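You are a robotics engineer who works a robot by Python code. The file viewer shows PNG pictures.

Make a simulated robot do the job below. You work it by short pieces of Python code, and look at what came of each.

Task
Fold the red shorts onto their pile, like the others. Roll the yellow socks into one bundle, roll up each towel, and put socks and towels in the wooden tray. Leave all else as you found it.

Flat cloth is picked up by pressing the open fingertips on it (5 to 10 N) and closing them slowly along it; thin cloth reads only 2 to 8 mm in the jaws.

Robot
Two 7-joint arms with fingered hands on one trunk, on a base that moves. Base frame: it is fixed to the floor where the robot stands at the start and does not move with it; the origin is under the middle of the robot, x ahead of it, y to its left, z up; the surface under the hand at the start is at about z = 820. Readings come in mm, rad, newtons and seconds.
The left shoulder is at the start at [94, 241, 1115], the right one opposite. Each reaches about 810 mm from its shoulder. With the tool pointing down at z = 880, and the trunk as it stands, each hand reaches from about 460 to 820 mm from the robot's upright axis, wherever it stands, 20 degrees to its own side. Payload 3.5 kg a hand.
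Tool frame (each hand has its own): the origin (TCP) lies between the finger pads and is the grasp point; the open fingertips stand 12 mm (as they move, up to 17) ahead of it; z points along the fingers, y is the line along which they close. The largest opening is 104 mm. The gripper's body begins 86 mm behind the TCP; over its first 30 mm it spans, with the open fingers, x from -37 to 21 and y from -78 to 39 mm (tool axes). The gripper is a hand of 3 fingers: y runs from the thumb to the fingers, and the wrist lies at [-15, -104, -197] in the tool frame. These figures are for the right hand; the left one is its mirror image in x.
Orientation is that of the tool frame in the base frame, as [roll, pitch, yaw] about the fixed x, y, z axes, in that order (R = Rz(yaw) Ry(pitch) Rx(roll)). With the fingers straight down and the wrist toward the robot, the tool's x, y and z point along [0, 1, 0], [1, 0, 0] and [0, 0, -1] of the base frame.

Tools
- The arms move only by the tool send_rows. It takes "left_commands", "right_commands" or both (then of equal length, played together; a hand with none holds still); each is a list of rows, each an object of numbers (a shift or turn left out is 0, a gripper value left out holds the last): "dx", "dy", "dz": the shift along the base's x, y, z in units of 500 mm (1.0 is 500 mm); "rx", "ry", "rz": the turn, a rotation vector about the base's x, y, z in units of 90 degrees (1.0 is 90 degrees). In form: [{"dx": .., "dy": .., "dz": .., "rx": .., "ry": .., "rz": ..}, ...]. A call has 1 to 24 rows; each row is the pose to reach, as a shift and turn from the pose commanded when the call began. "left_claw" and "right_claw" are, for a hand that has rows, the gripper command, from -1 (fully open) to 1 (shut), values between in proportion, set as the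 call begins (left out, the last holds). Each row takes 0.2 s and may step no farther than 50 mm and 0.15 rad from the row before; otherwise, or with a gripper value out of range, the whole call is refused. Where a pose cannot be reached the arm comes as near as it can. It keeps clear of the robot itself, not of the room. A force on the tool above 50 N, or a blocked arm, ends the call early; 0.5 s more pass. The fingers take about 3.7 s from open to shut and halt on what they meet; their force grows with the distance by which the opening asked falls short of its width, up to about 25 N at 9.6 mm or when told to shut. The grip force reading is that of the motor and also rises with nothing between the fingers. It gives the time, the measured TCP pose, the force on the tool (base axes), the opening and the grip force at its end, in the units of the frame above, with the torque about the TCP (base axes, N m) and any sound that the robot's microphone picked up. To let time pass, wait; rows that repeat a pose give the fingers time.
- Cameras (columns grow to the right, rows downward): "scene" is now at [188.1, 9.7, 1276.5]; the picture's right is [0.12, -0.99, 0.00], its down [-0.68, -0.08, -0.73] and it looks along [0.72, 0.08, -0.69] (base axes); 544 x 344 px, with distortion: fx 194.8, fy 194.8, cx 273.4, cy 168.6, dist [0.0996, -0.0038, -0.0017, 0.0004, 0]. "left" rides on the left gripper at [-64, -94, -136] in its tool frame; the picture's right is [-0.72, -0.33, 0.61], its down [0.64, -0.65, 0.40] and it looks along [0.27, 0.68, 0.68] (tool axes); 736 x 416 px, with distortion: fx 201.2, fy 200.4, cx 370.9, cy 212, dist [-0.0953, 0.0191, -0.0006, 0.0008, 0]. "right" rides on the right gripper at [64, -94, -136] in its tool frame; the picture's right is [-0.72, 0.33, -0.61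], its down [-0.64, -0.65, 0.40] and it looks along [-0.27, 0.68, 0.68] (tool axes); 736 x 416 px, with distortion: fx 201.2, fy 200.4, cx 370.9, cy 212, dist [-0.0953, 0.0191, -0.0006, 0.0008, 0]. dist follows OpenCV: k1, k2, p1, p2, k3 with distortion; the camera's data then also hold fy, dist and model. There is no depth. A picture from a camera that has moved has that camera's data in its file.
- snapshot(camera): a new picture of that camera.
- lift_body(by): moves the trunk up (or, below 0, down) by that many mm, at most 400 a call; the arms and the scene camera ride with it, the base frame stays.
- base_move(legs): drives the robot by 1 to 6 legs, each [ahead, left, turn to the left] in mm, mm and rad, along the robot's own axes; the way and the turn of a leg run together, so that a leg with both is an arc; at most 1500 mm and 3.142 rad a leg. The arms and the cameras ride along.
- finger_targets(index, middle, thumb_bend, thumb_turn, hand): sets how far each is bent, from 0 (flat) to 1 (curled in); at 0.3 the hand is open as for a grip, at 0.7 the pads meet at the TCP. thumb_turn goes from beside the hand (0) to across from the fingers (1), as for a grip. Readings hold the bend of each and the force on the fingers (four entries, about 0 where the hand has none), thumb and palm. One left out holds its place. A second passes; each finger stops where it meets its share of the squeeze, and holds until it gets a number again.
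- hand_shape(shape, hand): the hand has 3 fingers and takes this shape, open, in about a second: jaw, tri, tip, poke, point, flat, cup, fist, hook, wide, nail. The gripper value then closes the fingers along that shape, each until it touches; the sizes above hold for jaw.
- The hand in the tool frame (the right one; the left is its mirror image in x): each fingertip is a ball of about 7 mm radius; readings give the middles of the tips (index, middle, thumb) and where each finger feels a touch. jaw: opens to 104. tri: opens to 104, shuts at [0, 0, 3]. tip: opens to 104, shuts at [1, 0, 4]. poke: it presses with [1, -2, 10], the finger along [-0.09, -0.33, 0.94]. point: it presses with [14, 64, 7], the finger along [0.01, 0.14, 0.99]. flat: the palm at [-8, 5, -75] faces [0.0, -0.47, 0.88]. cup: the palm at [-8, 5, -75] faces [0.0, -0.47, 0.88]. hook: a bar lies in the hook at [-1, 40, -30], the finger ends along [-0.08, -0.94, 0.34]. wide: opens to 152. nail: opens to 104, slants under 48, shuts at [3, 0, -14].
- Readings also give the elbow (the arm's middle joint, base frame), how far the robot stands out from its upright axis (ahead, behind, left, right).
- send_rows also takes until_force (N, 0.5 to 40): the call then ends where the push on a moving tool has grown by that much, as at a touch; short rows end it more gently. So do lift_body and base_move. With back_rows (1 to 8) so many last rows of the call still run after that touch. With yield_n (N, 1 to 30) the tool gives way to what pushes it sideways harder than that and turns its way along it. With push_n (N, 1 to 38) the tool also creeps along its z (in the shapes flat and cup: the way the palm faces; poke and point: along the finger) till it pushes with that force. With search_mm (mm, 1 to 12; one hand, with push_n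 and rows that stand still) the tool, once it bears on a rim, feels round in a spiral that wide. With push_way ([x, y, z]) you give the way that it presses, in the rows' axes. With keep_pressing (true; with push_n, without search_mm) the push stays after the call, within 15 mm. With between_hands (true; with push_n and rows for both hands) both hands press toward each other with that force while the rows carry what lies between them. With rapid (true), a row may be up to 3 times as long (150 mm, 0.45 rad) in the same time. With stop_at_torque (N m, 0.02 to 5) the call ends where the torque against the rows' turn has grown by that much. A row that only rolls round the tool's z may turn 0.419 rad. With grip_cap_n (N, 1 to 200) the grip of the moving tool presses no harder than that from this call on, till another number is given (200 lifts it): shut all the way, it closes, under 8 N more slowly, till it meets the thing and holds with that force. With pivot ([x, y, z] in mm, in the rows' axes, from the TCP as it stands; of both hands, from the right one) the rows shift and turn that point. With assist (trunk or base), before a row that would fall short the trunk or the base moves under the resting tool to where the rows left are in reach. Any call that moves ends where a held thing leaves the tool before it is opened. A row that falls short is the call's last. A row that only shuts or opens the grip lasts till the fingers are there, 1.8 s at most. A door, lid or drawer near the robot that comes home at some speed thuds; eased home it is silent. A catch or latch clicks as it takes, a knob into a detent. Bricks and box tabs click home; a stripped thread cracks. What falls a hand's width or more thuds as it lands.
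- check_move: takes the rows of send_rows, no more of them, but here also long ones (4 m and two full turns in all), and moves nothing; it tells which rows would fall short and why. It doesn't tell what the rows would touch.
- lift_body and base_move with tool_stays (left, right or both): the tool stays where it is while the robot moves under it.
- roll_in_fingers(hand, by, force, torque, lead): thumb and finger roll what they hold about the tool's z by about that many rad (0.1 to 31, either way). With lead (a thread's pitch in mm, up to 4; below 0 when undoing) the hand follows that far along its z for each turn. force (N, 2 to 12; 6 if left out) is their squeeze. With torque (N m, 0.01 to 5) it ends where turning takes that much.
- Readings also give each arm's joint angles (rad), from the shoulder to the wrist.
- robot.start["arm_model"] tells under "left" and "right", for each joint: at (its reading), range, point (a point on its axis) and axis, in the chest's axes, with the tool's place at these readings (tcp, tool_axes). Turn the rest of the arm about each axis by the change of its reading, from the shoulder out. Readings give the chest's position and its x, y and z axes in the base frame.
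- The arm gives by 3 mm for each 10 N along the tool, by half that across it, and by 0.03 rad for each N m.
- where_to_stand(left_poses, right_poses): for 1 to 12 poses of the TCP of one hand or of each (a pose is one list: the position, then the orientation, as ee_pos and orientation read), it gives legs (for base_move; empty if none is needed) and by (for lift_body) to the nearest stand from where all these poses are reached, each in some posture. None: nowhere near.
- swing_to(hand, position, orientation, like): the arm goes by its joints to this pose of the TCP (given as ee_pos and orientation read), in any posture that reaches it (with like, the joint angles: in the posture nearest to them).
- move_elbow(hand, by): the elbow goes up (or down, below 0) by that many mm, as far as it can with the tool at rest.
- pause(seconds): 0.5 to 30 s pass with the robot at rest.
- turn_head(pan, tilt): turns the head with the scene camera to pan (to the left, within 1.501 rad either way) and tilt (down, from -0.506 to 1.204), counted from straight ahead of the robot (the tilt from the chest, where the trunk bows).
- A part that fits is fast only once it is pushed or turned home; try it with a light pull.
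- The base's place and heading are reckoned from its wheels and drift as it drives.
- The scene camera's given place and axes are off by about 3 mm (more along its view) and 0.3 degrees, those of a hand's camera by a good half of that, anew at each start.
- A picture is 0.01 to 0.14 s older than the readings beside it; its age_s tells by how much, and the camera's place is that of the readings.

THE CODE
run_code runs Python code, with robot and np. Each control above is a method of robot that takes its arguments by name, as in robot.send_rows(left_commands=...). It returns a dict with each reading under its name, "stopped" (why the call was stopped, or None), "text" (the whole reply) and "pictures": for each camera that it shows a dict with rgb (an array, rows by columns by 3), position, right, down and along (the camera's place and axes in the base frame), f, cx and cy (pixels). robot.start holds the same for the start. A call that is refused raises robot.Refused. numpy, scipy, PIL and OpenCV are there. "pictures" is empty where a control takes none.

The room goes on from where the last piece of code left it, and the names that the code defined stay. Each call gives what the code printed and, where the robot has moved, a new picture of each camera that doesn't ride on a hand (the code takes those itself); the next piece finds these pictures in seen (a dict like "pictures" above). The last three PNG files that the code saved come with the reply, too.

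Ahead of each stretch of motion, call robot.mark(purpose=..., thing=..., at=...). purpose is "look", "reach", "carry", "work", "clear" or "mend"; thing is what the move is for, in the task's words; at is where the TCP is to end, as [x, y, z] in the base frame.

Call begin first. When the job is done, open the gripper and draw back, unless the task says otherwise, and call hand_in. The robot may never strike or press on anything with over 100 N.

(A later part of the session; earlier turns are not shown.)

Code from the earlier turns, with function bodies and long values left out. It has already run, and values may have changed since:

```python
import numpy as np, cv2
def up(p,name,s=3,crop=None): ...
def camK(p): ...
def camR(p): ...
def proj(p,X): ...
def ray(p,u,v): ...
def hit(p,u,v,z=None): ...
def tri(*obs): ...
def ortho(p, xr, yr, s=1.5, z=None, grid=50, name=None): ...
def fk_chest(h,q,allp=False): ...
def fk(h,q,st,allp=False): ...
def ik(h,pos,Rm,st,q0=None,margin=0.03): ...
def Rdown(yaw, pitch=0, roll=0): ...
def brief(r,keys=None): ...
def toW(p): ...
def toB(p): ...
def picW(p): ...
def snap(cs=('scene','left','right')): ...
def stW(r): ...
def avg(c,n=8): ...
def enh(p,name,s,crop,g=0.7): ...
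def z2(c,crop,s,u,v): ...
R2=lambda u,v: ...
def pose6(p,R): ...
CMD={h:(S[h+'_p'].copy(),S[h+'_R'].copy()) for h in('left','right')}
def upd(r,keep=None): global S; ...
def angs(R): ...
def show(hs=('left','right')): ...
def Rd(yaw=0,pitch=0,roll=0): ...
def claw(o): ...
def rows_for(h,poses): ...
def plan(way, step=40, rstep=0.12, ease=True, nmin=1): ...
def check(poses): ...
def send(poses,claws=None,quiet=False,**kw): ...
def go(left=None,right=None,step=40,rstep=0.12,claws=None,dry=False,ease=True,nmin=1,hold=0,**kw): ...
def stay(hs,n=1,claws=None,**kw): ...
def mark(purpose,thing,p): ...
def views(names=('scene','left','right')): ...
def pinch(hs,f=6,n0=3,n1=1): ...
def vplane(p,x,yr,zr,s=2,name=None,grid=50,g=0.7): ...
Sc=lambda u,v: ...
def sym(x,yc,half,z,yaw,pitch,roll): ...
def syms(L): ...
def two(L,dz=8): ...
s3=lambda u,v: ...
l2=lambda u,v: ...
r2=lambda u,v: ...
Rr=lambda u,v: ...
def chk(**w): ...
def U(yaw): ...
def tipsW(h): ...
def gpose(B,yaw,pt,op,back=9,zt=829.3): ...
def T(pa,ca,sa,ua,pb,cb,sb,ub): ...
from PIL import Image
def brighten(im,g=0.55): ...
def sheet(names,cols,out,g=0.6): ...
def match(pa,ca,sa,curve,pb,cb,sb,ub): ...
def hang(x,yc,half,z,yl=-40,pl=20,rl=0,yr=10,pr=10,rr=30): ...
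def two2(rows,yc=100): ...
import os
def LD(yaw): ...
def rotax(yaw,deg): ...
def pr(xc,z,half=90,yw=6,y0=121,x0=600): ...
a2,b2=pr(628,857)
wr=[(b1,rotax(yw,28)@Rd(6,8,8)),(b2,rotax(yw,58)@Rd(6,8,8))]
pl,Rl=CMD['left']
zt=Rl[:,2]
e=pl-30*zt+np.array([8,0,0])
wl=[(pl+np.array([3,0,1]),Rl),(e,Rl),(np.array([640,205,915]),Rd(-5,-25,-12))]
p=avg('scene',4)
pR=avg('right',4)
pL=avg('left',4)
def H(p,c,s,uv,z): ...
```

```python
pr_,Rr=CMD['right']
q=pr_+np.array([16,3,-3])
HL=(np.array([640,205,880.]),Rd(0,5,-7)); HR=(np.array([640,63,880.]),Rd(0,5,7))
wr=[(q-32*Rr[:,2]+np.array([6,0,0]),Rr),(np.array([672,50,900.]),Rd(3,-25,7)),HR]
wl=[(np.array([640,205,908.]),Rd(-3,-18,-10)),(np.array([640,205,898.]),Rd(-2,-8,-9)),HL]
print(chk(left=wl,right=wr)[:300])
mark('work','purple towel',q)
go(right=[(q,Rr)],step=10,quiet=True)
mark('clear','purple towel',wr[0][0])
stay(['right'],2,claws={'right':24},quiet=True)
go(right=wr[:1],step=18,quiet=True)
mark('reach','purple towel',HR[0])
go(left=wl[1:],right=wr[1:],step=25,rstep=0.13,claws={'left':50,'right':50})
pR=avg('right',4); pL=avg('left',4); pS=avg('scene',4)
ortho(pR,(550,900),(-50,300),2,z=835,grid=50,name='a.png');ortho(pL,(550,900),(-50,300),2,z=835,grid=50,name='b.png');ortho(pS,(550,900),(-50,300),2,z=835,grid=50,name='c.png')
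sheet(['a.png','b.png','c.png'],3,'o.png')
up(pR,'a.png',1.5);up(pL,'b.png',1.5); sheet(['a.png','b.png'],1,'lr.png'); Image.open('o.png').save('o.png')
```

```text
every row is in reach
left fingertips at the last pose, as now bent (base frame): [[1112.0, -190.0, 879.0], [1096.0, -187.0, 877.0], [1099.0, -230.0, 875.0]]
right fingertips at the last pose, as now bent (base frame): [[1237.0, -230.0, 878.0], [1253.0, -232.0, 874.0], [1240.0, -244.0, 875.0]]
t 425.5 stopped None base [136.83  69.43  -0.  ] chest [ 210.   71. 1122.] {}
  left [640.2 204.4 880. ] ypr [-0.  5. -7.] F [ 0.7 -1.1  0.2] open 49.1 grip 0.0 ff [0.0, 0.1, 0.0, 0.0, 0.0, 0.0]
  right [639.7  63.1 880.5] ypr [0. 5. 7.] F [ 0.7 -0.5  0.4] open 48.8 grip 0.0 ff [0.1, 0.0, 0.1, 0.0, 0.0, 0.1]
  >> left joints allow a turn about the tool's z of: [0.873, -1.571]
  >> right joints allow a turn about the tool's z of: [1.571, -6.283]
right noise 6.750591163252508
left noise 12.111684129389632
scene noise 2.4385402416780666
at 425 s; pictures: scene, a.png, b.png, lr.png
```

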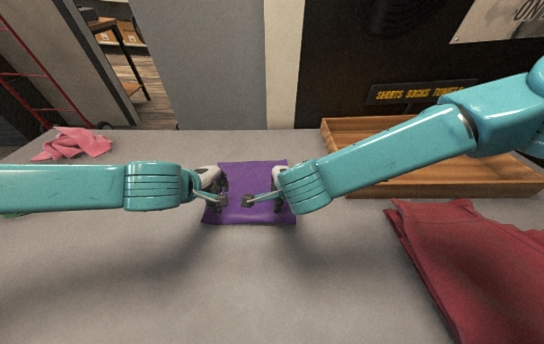

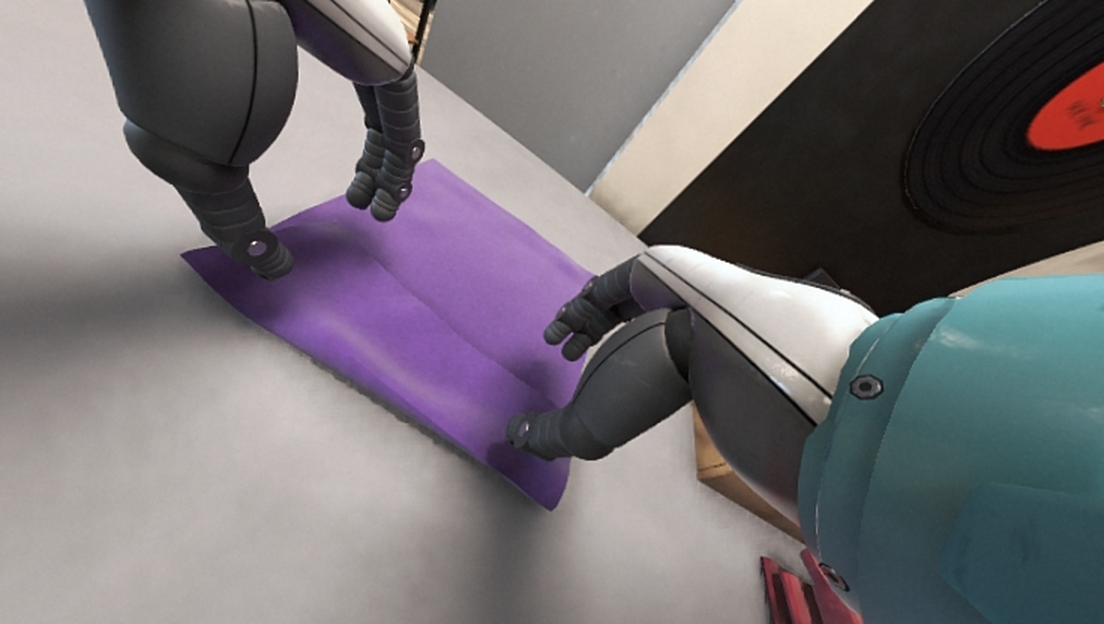

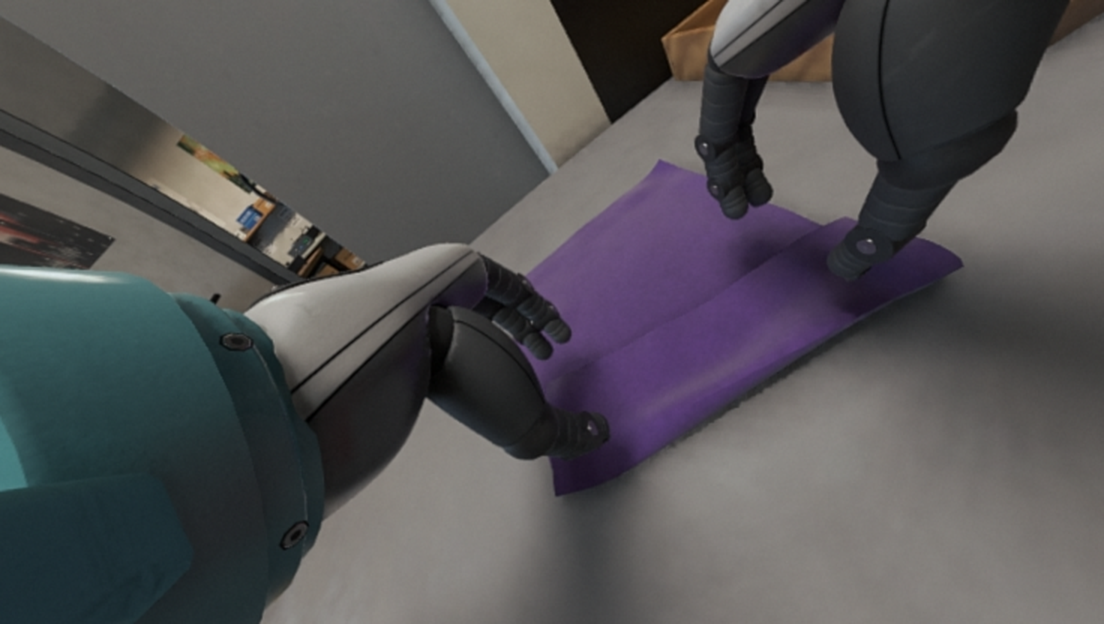

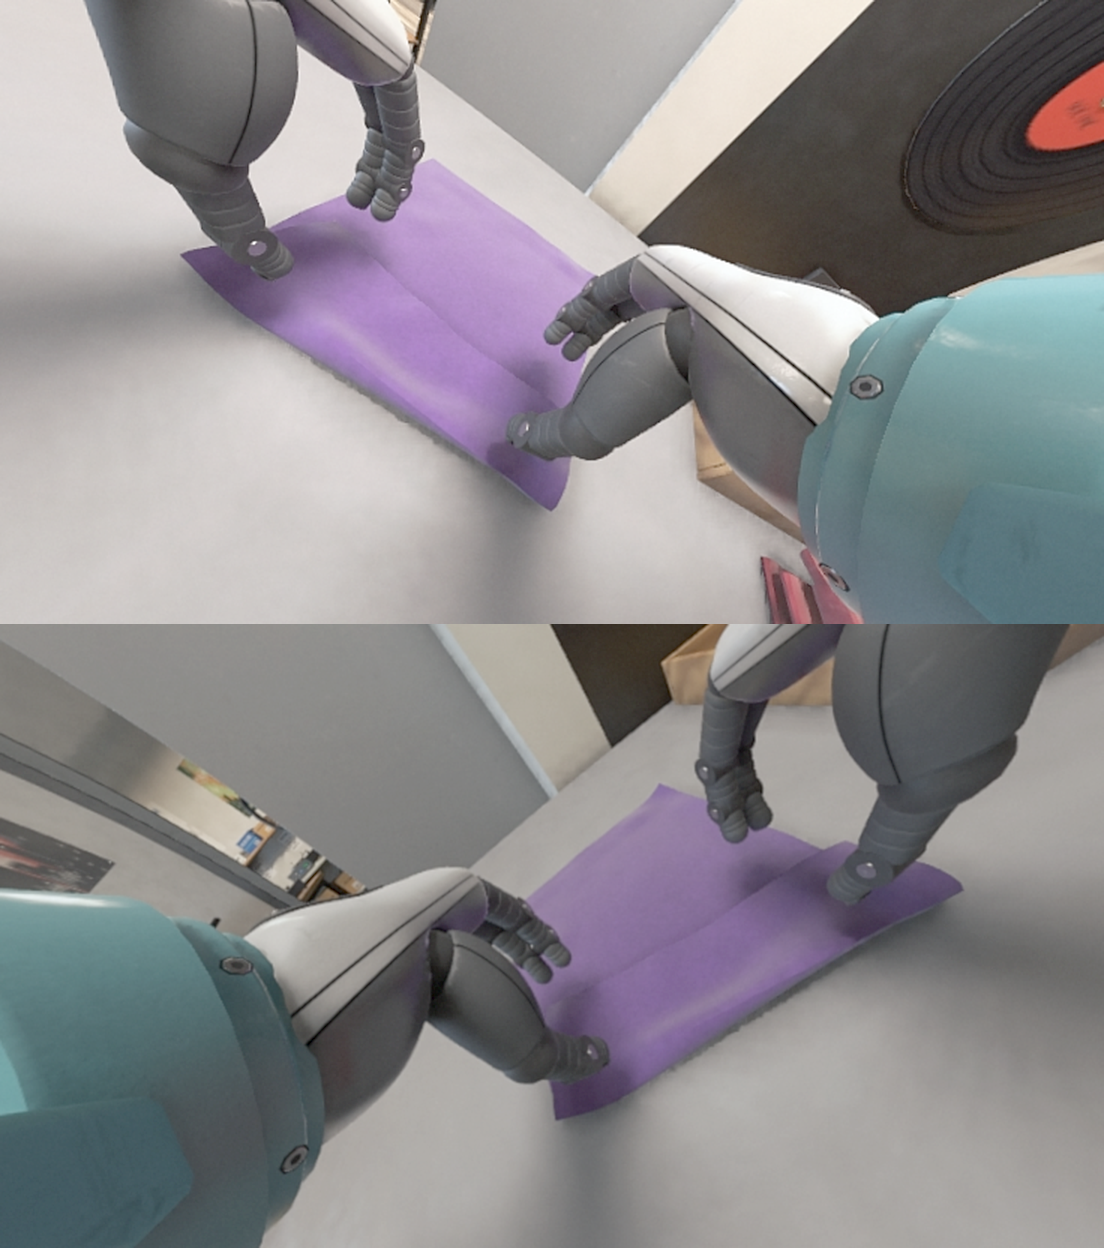

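View /workdir/runs/start0/o.png

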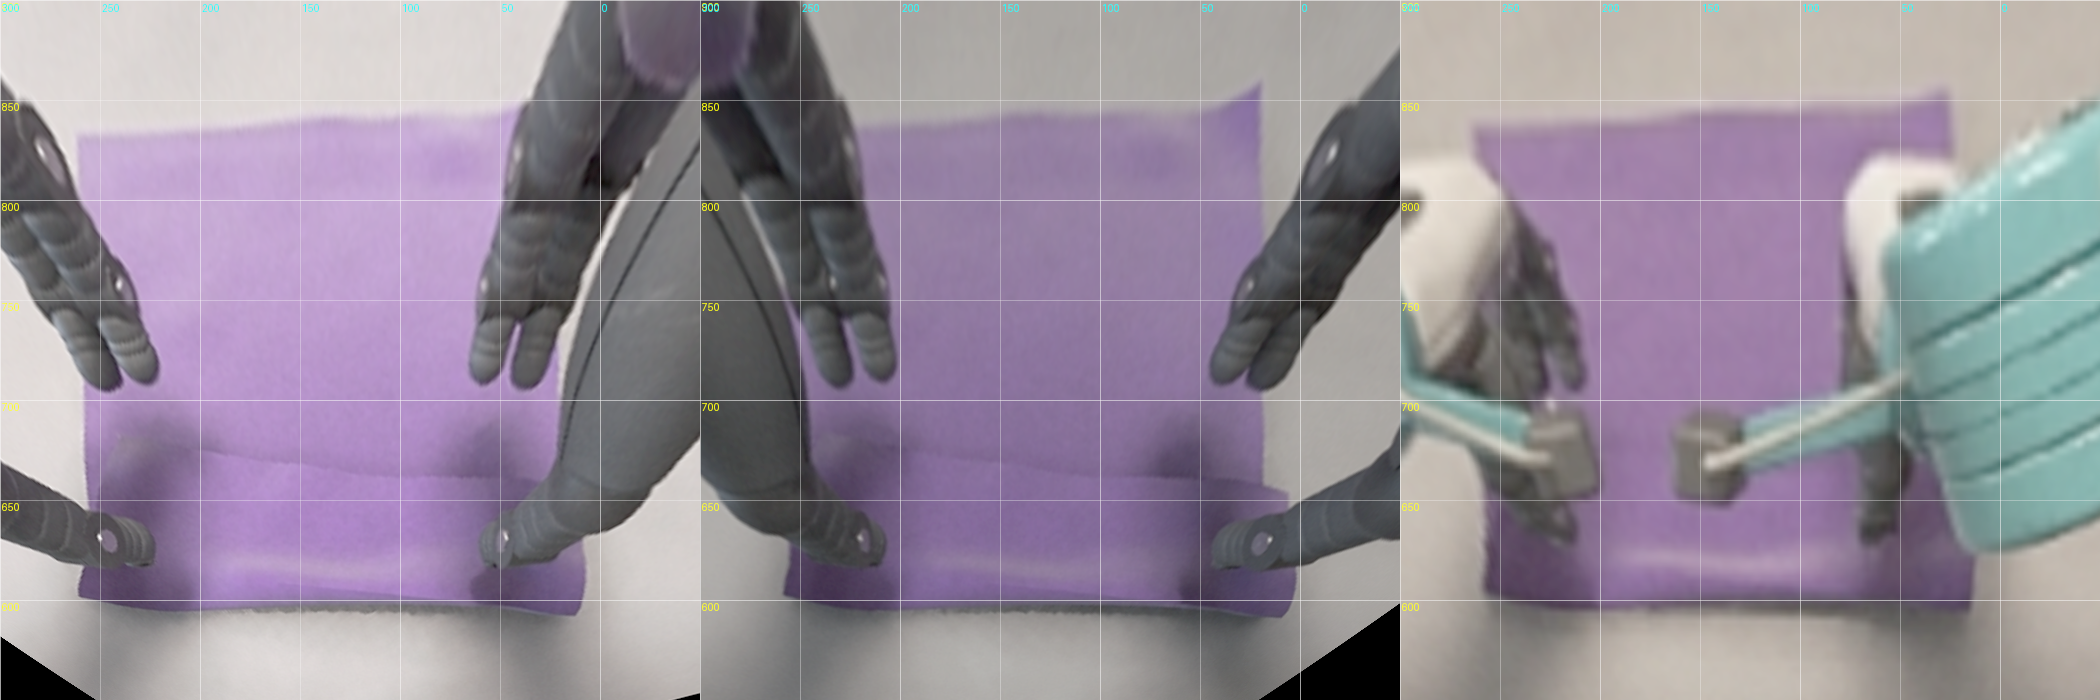

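```python
gl=np.array([632,203,838.]); gr=np.array([620,63,838.])
mark('reach','purple towel',gl)
go(left=[(gl+[0,0,12],Rd(0,1,-6))],right=[(gr+[0,0,12],Rd(0,1,6))],step=18,quiet=True)
go(left=[(gl-[0,0,6],Rd(0,0,-6))],right=[(gr-[0,0,6],Rd(0,0,6))],step=5,ease=False,until_force=4)
mark('work','purple towel',gl)
pinch(['left','right'],f=6)
pR=avg('right',3); pL=avg('left',3)
enh(pR,'a.png',3,(100,90,460,370));enh(pL,'b.png',3,(300,90,660,370)); sheet(['a.png','b.png'],2,'lr.png',g=1)
```

```text
t 428.2 stopped stopped in row 4 (right hand): the force on the tool changed by as much as was asked; the commanded pose now lies on the row's line, as far along as the tool got base [136.83  69.43  -0.  ] chest [ 210.   71. 1123.] {}
  left [631.7 203.  838.4] ypr [-0.  0. -6.] F [0.8 0.1 2.7] open 49.5 grip 0.0 ff [0.0, 0.1, 0.0, 0.0, 0.0, 0.1]
  right [620.2  62.8 838. ] ypr [0. 1. 6.] F [-0.3 -0.6  2.2] open 49.9 grip 0.1 ff [0.0, 0.0, 0.0, 0.0, 0.0, 0.1]
  >> left joints allow a turn about the tool's z of: [0.873, -1.745]
  >> right joints allow a turn about the tool's z of: [1.571, -6.283]
  >> stopped in row 4 (right hand): the force on the tool changed by as much as was asked; the commanded pose now lies on the row's line, as far along as the tool got
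t 432.2 stopped None base [136.81  69.53  -0.  ] chest [ 209.   71. 1123.] {}
  left [632.4 202.2 837.3] ypr [-0.  0. -6.] F [ 0.7 -1.   5.1] open 0.7 grip 25.2 ff [0.0, 0.1, 0.0, 0.0, 0.0, 0.1]
  right [620.2  64.3 837.8] ypr [0. 0. 6.] F [0.3 1.2 5.3] open 0.0 grip 25.4 ff [0.0, 0.1, 0.0, 0.0, 0.0, 0.0]
  >> left joints allow a turn about the tool's z of: [0.873, -1.745]
  >> right joints allow a turn about the tool's z of: [1.571, -6.283]
right noise 11.871177579779822
left noise 3.2459609287904123
at 432 s; pictures: scene, a.png, b.png
```

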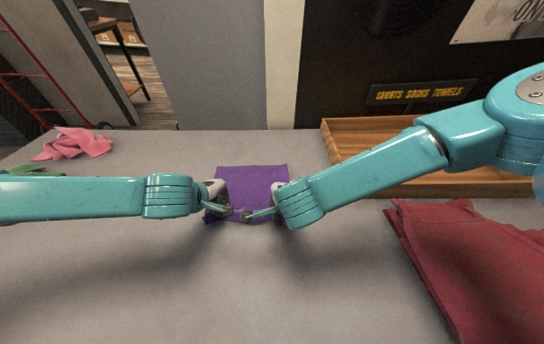

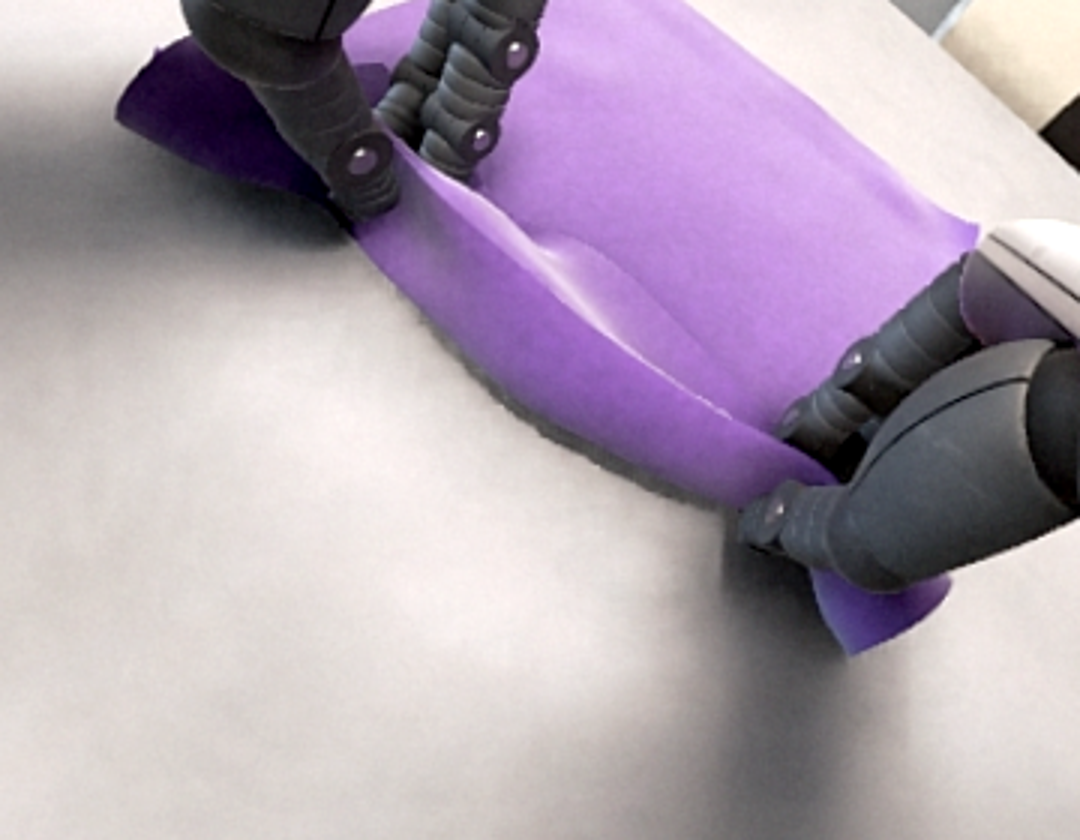

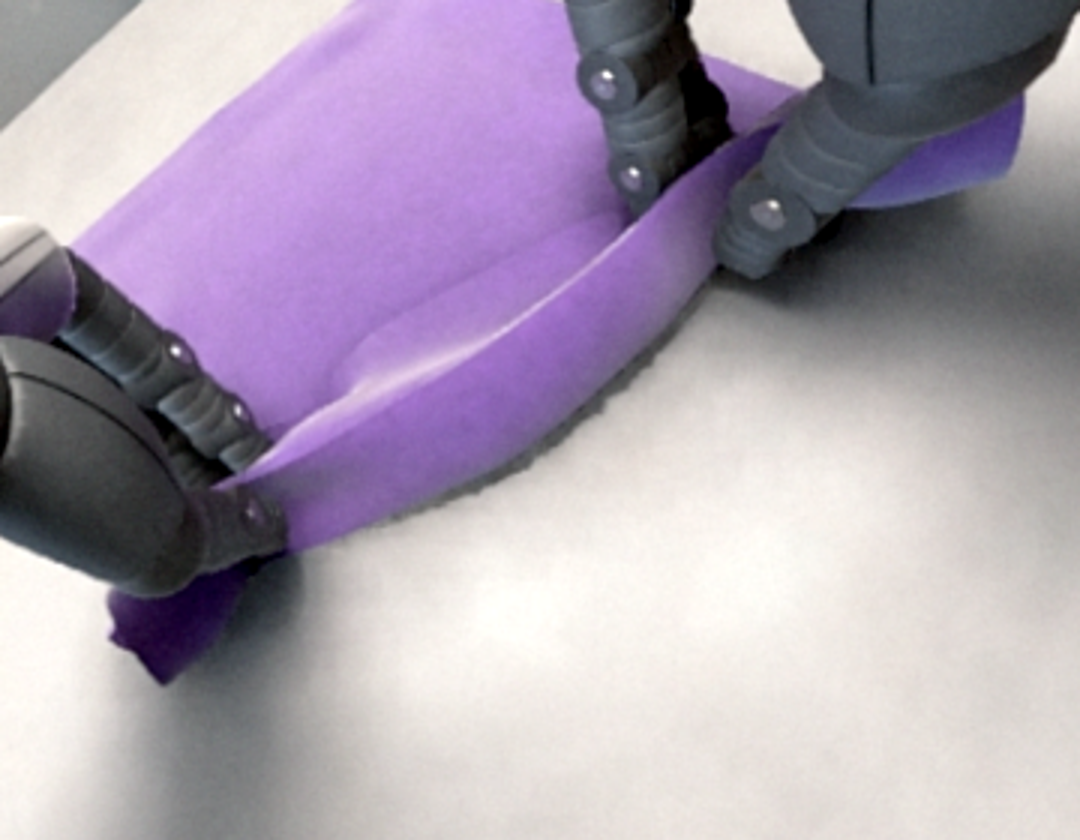

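```python
wl=[(np.array([615,203,858.]),Rd(0,-5,-6)),(np.array([565,203,872.]),Rd(0,-25,-6))]
wr=[(np.array([605,62,858.]),Rd(0,-5,6)),(np.array([562,60,872.]),Rd(0,-25,6))]
print(chk(left=wl,right=wr)[:100])
mark('work','purple towel',wl[-1][0])
go(left=wl,right=wr,step=18,rstep=0.1)
pR=avg('right',3); pL=avg('left',3); pS=avg('scene',4)
enh(pR,'a.png',3,(100,90,460,370));enh(pL,'b.png',3,(300,90,660,370)); enh(pS,'s.png',6,(180,150,330,260))
```

```text
every row is in reach
left fingertips at the last pose, as now bent (base frame): [[1099.0, -283.0, 
t 434.2 stopped None base [136.83  69.43  -0.  ] chest [ 210.   71. 1123.] {}
  left [563.6 202.8 869.3] ypr [  0. -25.  -6.] F [ 0.7 -2.2  1.5] open 0.0 grip 24.9 ff [0.0, 0.0, 0.0, 0.0, 0.1, 0.0]
  right [561.6  60.6 870.4] ypr [ -0. -25.   6.] F [ 0.1  2.3 -0.9] open 0.0 grip 25.0 ff [0.0, 0.2, 0.1, 0.0, 0.1, 0.1]
  >> left joints allow a turn about the tool's z of: [3.665, -2.443]
  >> right joints allow a turn about the tool's z of: [2.269, -2.967]
right noise 13.301991882664437
left noise 16.047148263308248
scene noise 2.4502073358413132
at 434 s; pictures: scene, a.png, b.png, s.png
```

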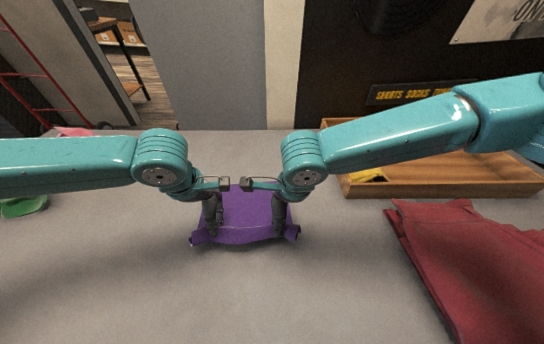

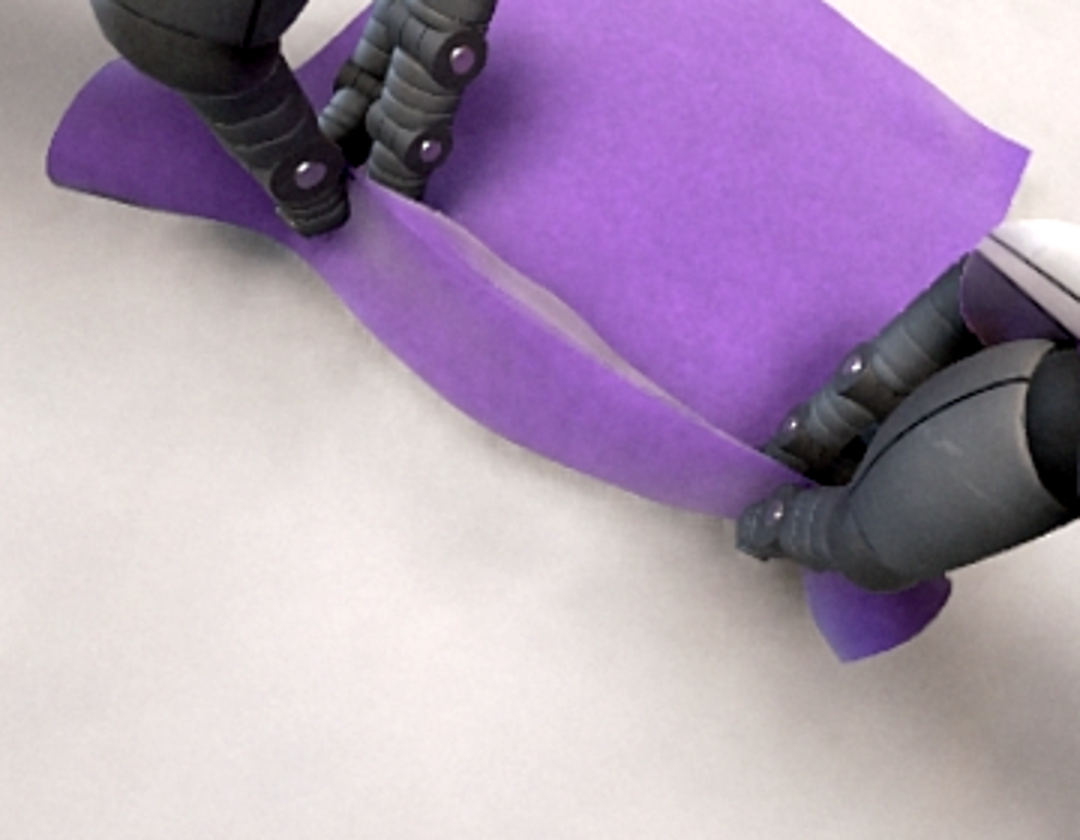

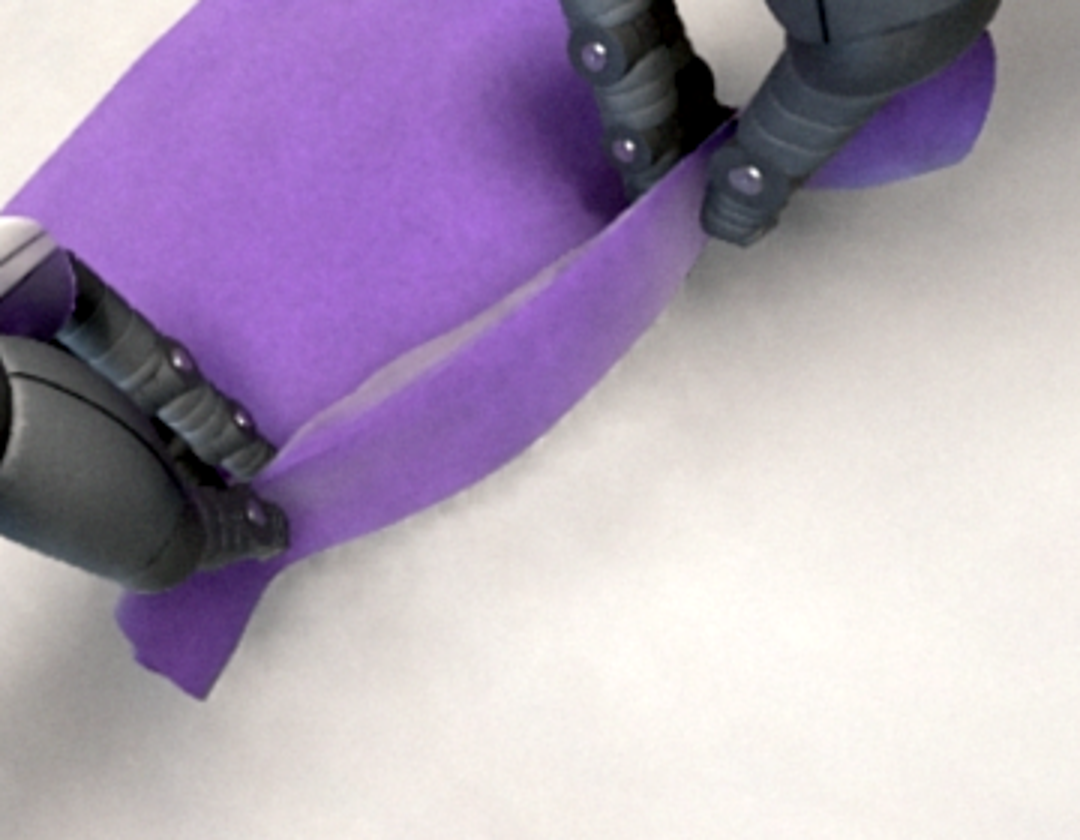

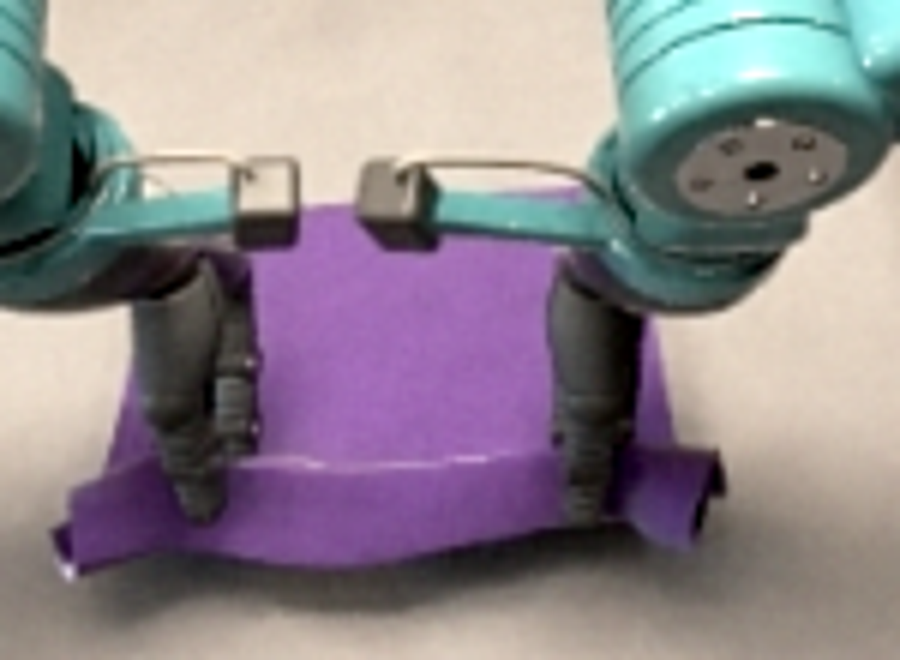

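```python
pS=avg('scene',12)
enh(pS,'a.png',16,(180,215,230,260),0.5); enh(pS,'b.png',16,(265,212,315,257),0.5); sheet(['a.png','b.png'],2,'s.png',g=1)
pR=avg('right',4); pL=avg('left',4)
enh(pR,'a.png',8,(105,90,235,200),0.5);enh(pL,'b.png',8,(320,240,450,350),0.5); sheet(['a.png','b.png'],2,'lr.png',g=1)
ortho(pS,(450,900),(-50,300),2,z=828,grid=50,name='o.png')
```

```text
scene noise 2.4410874088007297
right noise 11.311084692028986
left noise 3.01374372909699
at 434 s; pictures: a.png, b.png, o.png
```

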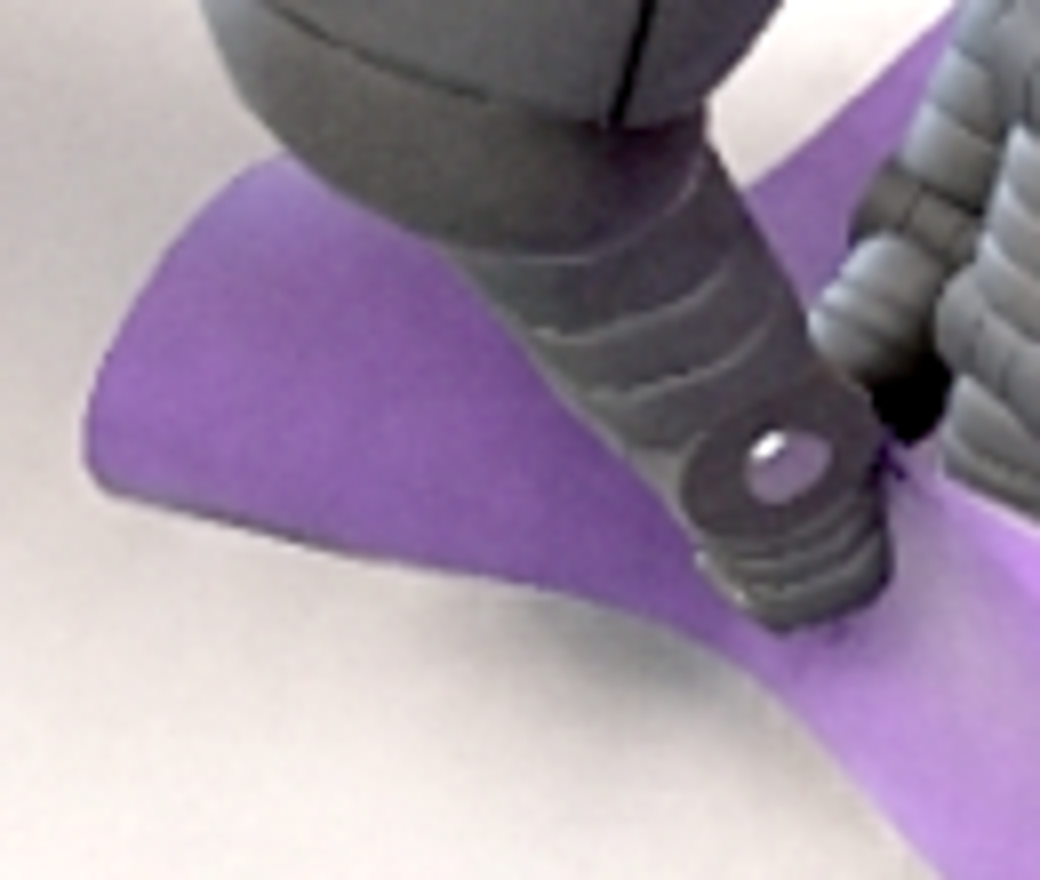

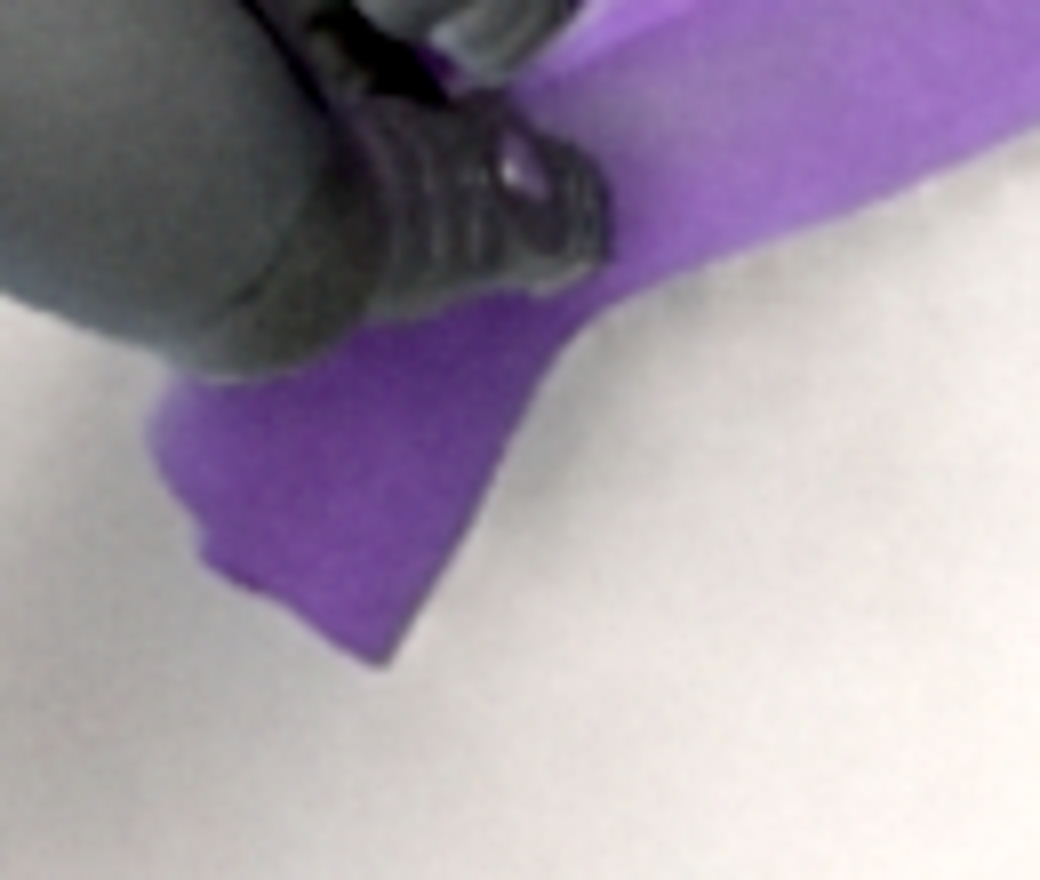

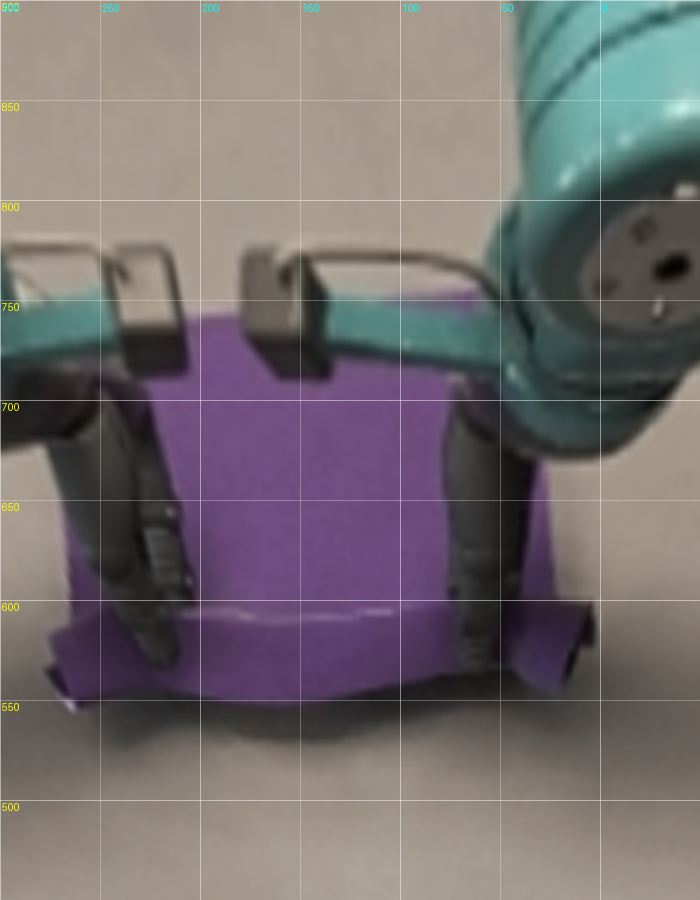

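```python
def both(rows,yc,half=70,roll=6,yaw=0):
    wl=[];wr=[]
    for x,z,pt in rows:
        c=np.array([x,yc,z],float)
        wl.append((c+half*LD(yaw),Rd(yaw,pt,-roll))); wr.append((c-half*LD(yaw),Rd(yaw,pt,roll)))
    return dict(left=wl,right=wr)
up_=[(580,960,0),(585,1062,22)]
dn=[(612,1030,26),(690,950,32),(752,885,38),(760,866,41),(752,854,43)]
print(chk(**both(up_+dn+[(715,862,43)],131))[:400])
for x,pt in [(760,-25),(740,-25),(600,45),(570,45),(540,45)]:
    print(x,pt,chk(**both([(x,855,pt)],131))[:200].split('\n')[0])
```

```text
left hand would fall short: row 5, 6 (row 5: joint 4 at its end (1 is at the shoulder); short by 32.0 mm and 0.192 rad; another posture of the arm reaches the last pose; with assist the robot looks for a place from which the rows are in reach)
left fingertips at the last pose, as now bent (base frame): [[1126.0, -133.0, 859.0], [1108.0, -128.0, 859.0], [1117.0, -143.0, 847.0]]
right fingertips at 
760 -25 every row is in reach
740 -25 every row is in reach
600 45 every row is in reach
570 45 left hand would fall short: row 5, 6, 7, 8 (row 5: joint 4 at its end (1 is at the shoulder); short by 2.0 mm and 0.209 rad; another posture of the arm reaches the last pose; with assist the robot loo
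540 45 left hand would fall short: row 4, 5, 6, 7, 8 (row 4: joint 4 at its end (1 is at the shoulder); short by 4.0 mm and 0.122 rad; another posture of the arm reaches the last pose; with assist the robot
at 434 s; pictures: scene
```

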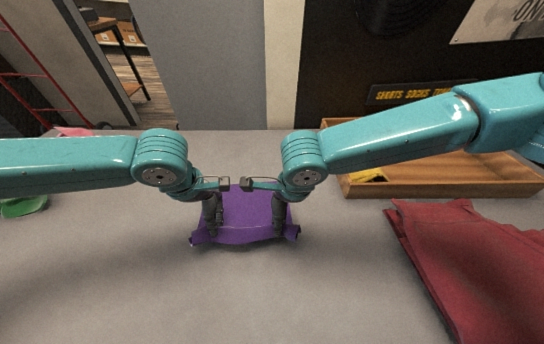

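```python
def both2(rows,half=70,roll=6,yaw=0):
    wl=[];wr=[]
    for x,yc,z,pt in rows:
        c=np.array([x,yc,z],float)
        wl.append((c+half*LD(yaw),Rd(yaw,pt,-roll))); wr.append((c-half*LD(yaw),Rd(yaw,pt,roll)))
    return dict(left=wl,right=wr)
def ck(w):
    t=chk(**w); return ' | '.join(l[:230] for l in t.split('\n') if 'fingertips' not in l)
up_=[(590,118,965,-18),(605,100,1062,-5)]
dn=[(632,100,1028,3),(705,100,950,24),(765,100,886,36),(773,100,868,41),(765,100,854,43)]
print(ck(both2(up_+dn+[(725,100,862,43)])))
if 'short' not in ck(both2(up_+dn)):
    mark('work','purple towel',[605,170,1062])
    go(**both2(up_),step=35)
    pR=avg('right',3); pL=avg('left',3); pS=avg('scene',4)
    up(pR,'a.png',1.5);up(pL,'b.png',1.5); enh(pS,'s.png',4,(160,90,380,260))
```

```text
every row is in reach
t 436.1 stopped None base [136.83  69.43  -0.  ] chest [ 210.   71. 1123.] {}
  left [ 604.9  170.3 1059.2] ypr [ 0. -5. -6.] F [ 0.8 -1.8  0.3] open 0.0 grip 25.2 ff [0.0, 0.0, 0.0, 0.0, 0.0, 0.0]
  right [ 604.5   29.  1059.7] ypr [-0. -5.  6.] F [-0.3  1.7 -0.3] open 0.0 grip 24.7 ff [0.0, 0.0, 0.1, 0.0, 0.0, 0.0]
  >> left joints allow a turn about the tool's z of: [3.665, -2.443]
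  >> right joints allow a turn about the tool's z of: [2.269, -3.142]
right noise 11.309694424122073
left noise 2.0109305323299886
scene noise 2.5026985721614228
at 437 s; pictures: scene, a.png, b.png, s.png
```

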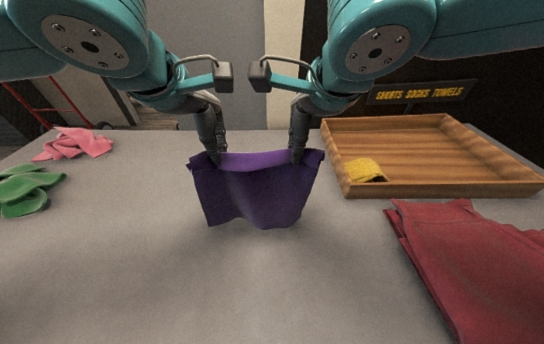

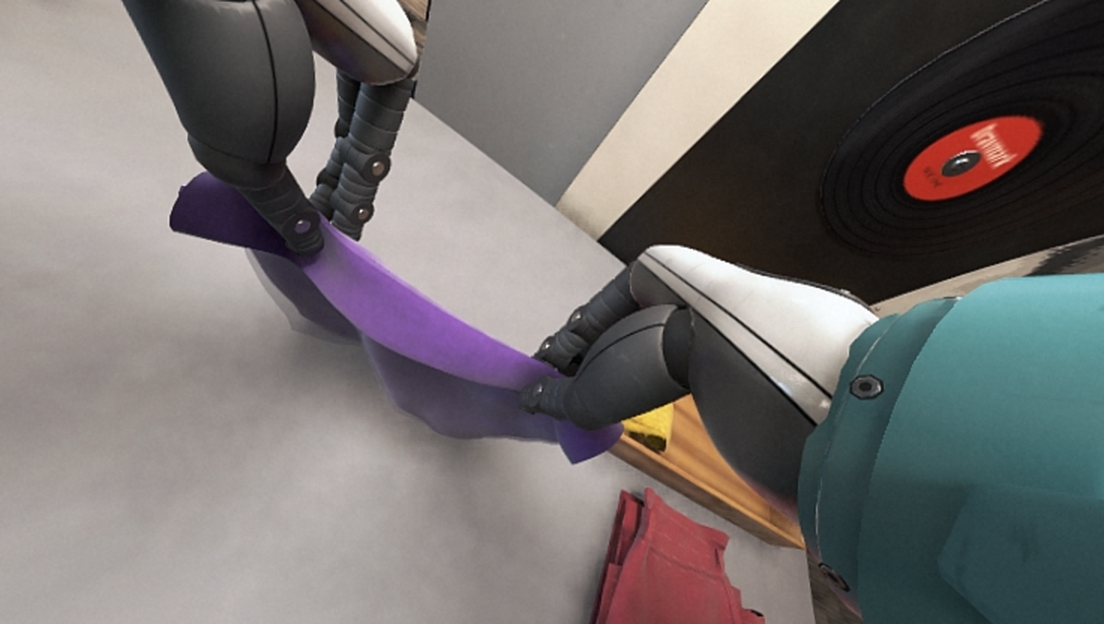

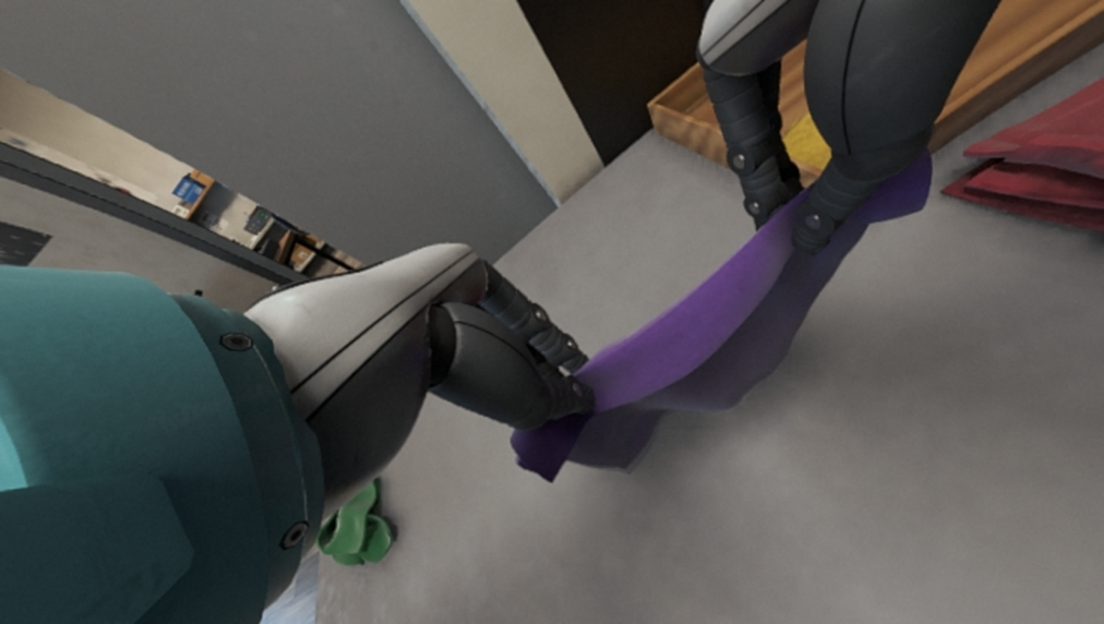

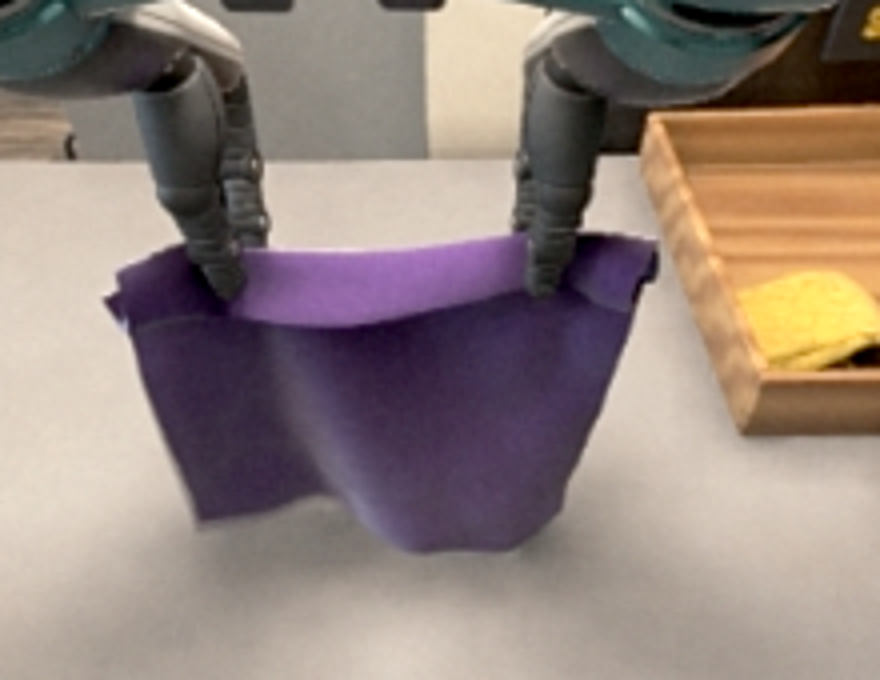

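```python
print(T(pS,(160,90),4,(198,526),pL,(0,0),1.5,(631,471)))
print(T(pS,(160,90),4,(198,526),pR,(0,0),1.5,(293,329)))
print(T(pS,(160,90),4,(415,552),pL,(0,0),1.5,(732,407)))
print(T(pS,(160,90),4,(515,550),pL,(0,0),1.5,(775,372)))
print(T(pS,(160,90),4,(415,552),pR,(0,0),1.5,(397,405)))
```

```text
(array([568.4, 212.4, 893.4]), [2.2, 2.2])
(array([592.9, 227.8, 853.7]), [1.4, 1.4])
(array([577. ,  94.7, 849.4]), [0.6, 0.6])
(array([585.5,  34.1, 836. ]), [1.1, 1.1])
(array([592.2,  97.4, 823. ]), [0.6, 0.6])
at 437 s; pictures: none, as the robot has not moved
```

```python
dn=[(648,100,1024,5),(712,100,948,24),(765,100,888,36),(772,100,868,41),(764,100,855,43)]
mark('work','purple towel',[764,170,855])
go(**both2(dn),step=26,rstep=0.1)
def look3(xr=(520,870),yr=(-70,280),z=835,cr=(100,90,460,370),cl=(300,90,660,370),s=2.5):
    global pR,pL,pS
    pR=avg('right',3); pL=avg('left',3); pS=avg('scene',4)
    for p_,n in((pL,'a.png'),(pS,'b.png'),(pR,'c.png')): ortho(p_,xr,yr,1.7,z=z,grid=50,name=n)
    sheet(['a.png','b.png','c.png'],3,'o1.png',g=0.7)
    enh(pL,'a.png',s,cl,0.6);enh(pR,'b.png',s,cr,0.6); sheet(['a.png','b.png'],2,'o2.png',g=1)
    for n in('a.png','b.png','c.png'): os.remove(n)
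look3()
```

```text
t 440.3 stopped None base [136.83  69.43  -0.  ] chest [ 210.   71. 1124.] {}
  left [763.3 170.1 851.7] ypr [-0. 43. -6.] F [ 0.6 -2.3 -2.3] open 0.0 grip 24.7 ff [0.0, 0.1, 0.0, 0.1, 0.0, 0.0]
  right [764.   28.9 852.7] ypr [-0. 43.  6.] F [1.9 1.  1.3] open 0.0 grip 24.5 ff [0.0, 0.1, 0.1, 0.2, 0.1, 0.0]
  >> left joints allow a turn about the tool's z of: [5.934, -2.094]
  >> right joints allow a turn about the tool's z of: [2.618, -6.109]
right noise 6.617061210981048
left noise 2.4739126079988853
scene noise 2.4440674162106704
at 440 s; pictures: scene, o1.png, o2.png
```

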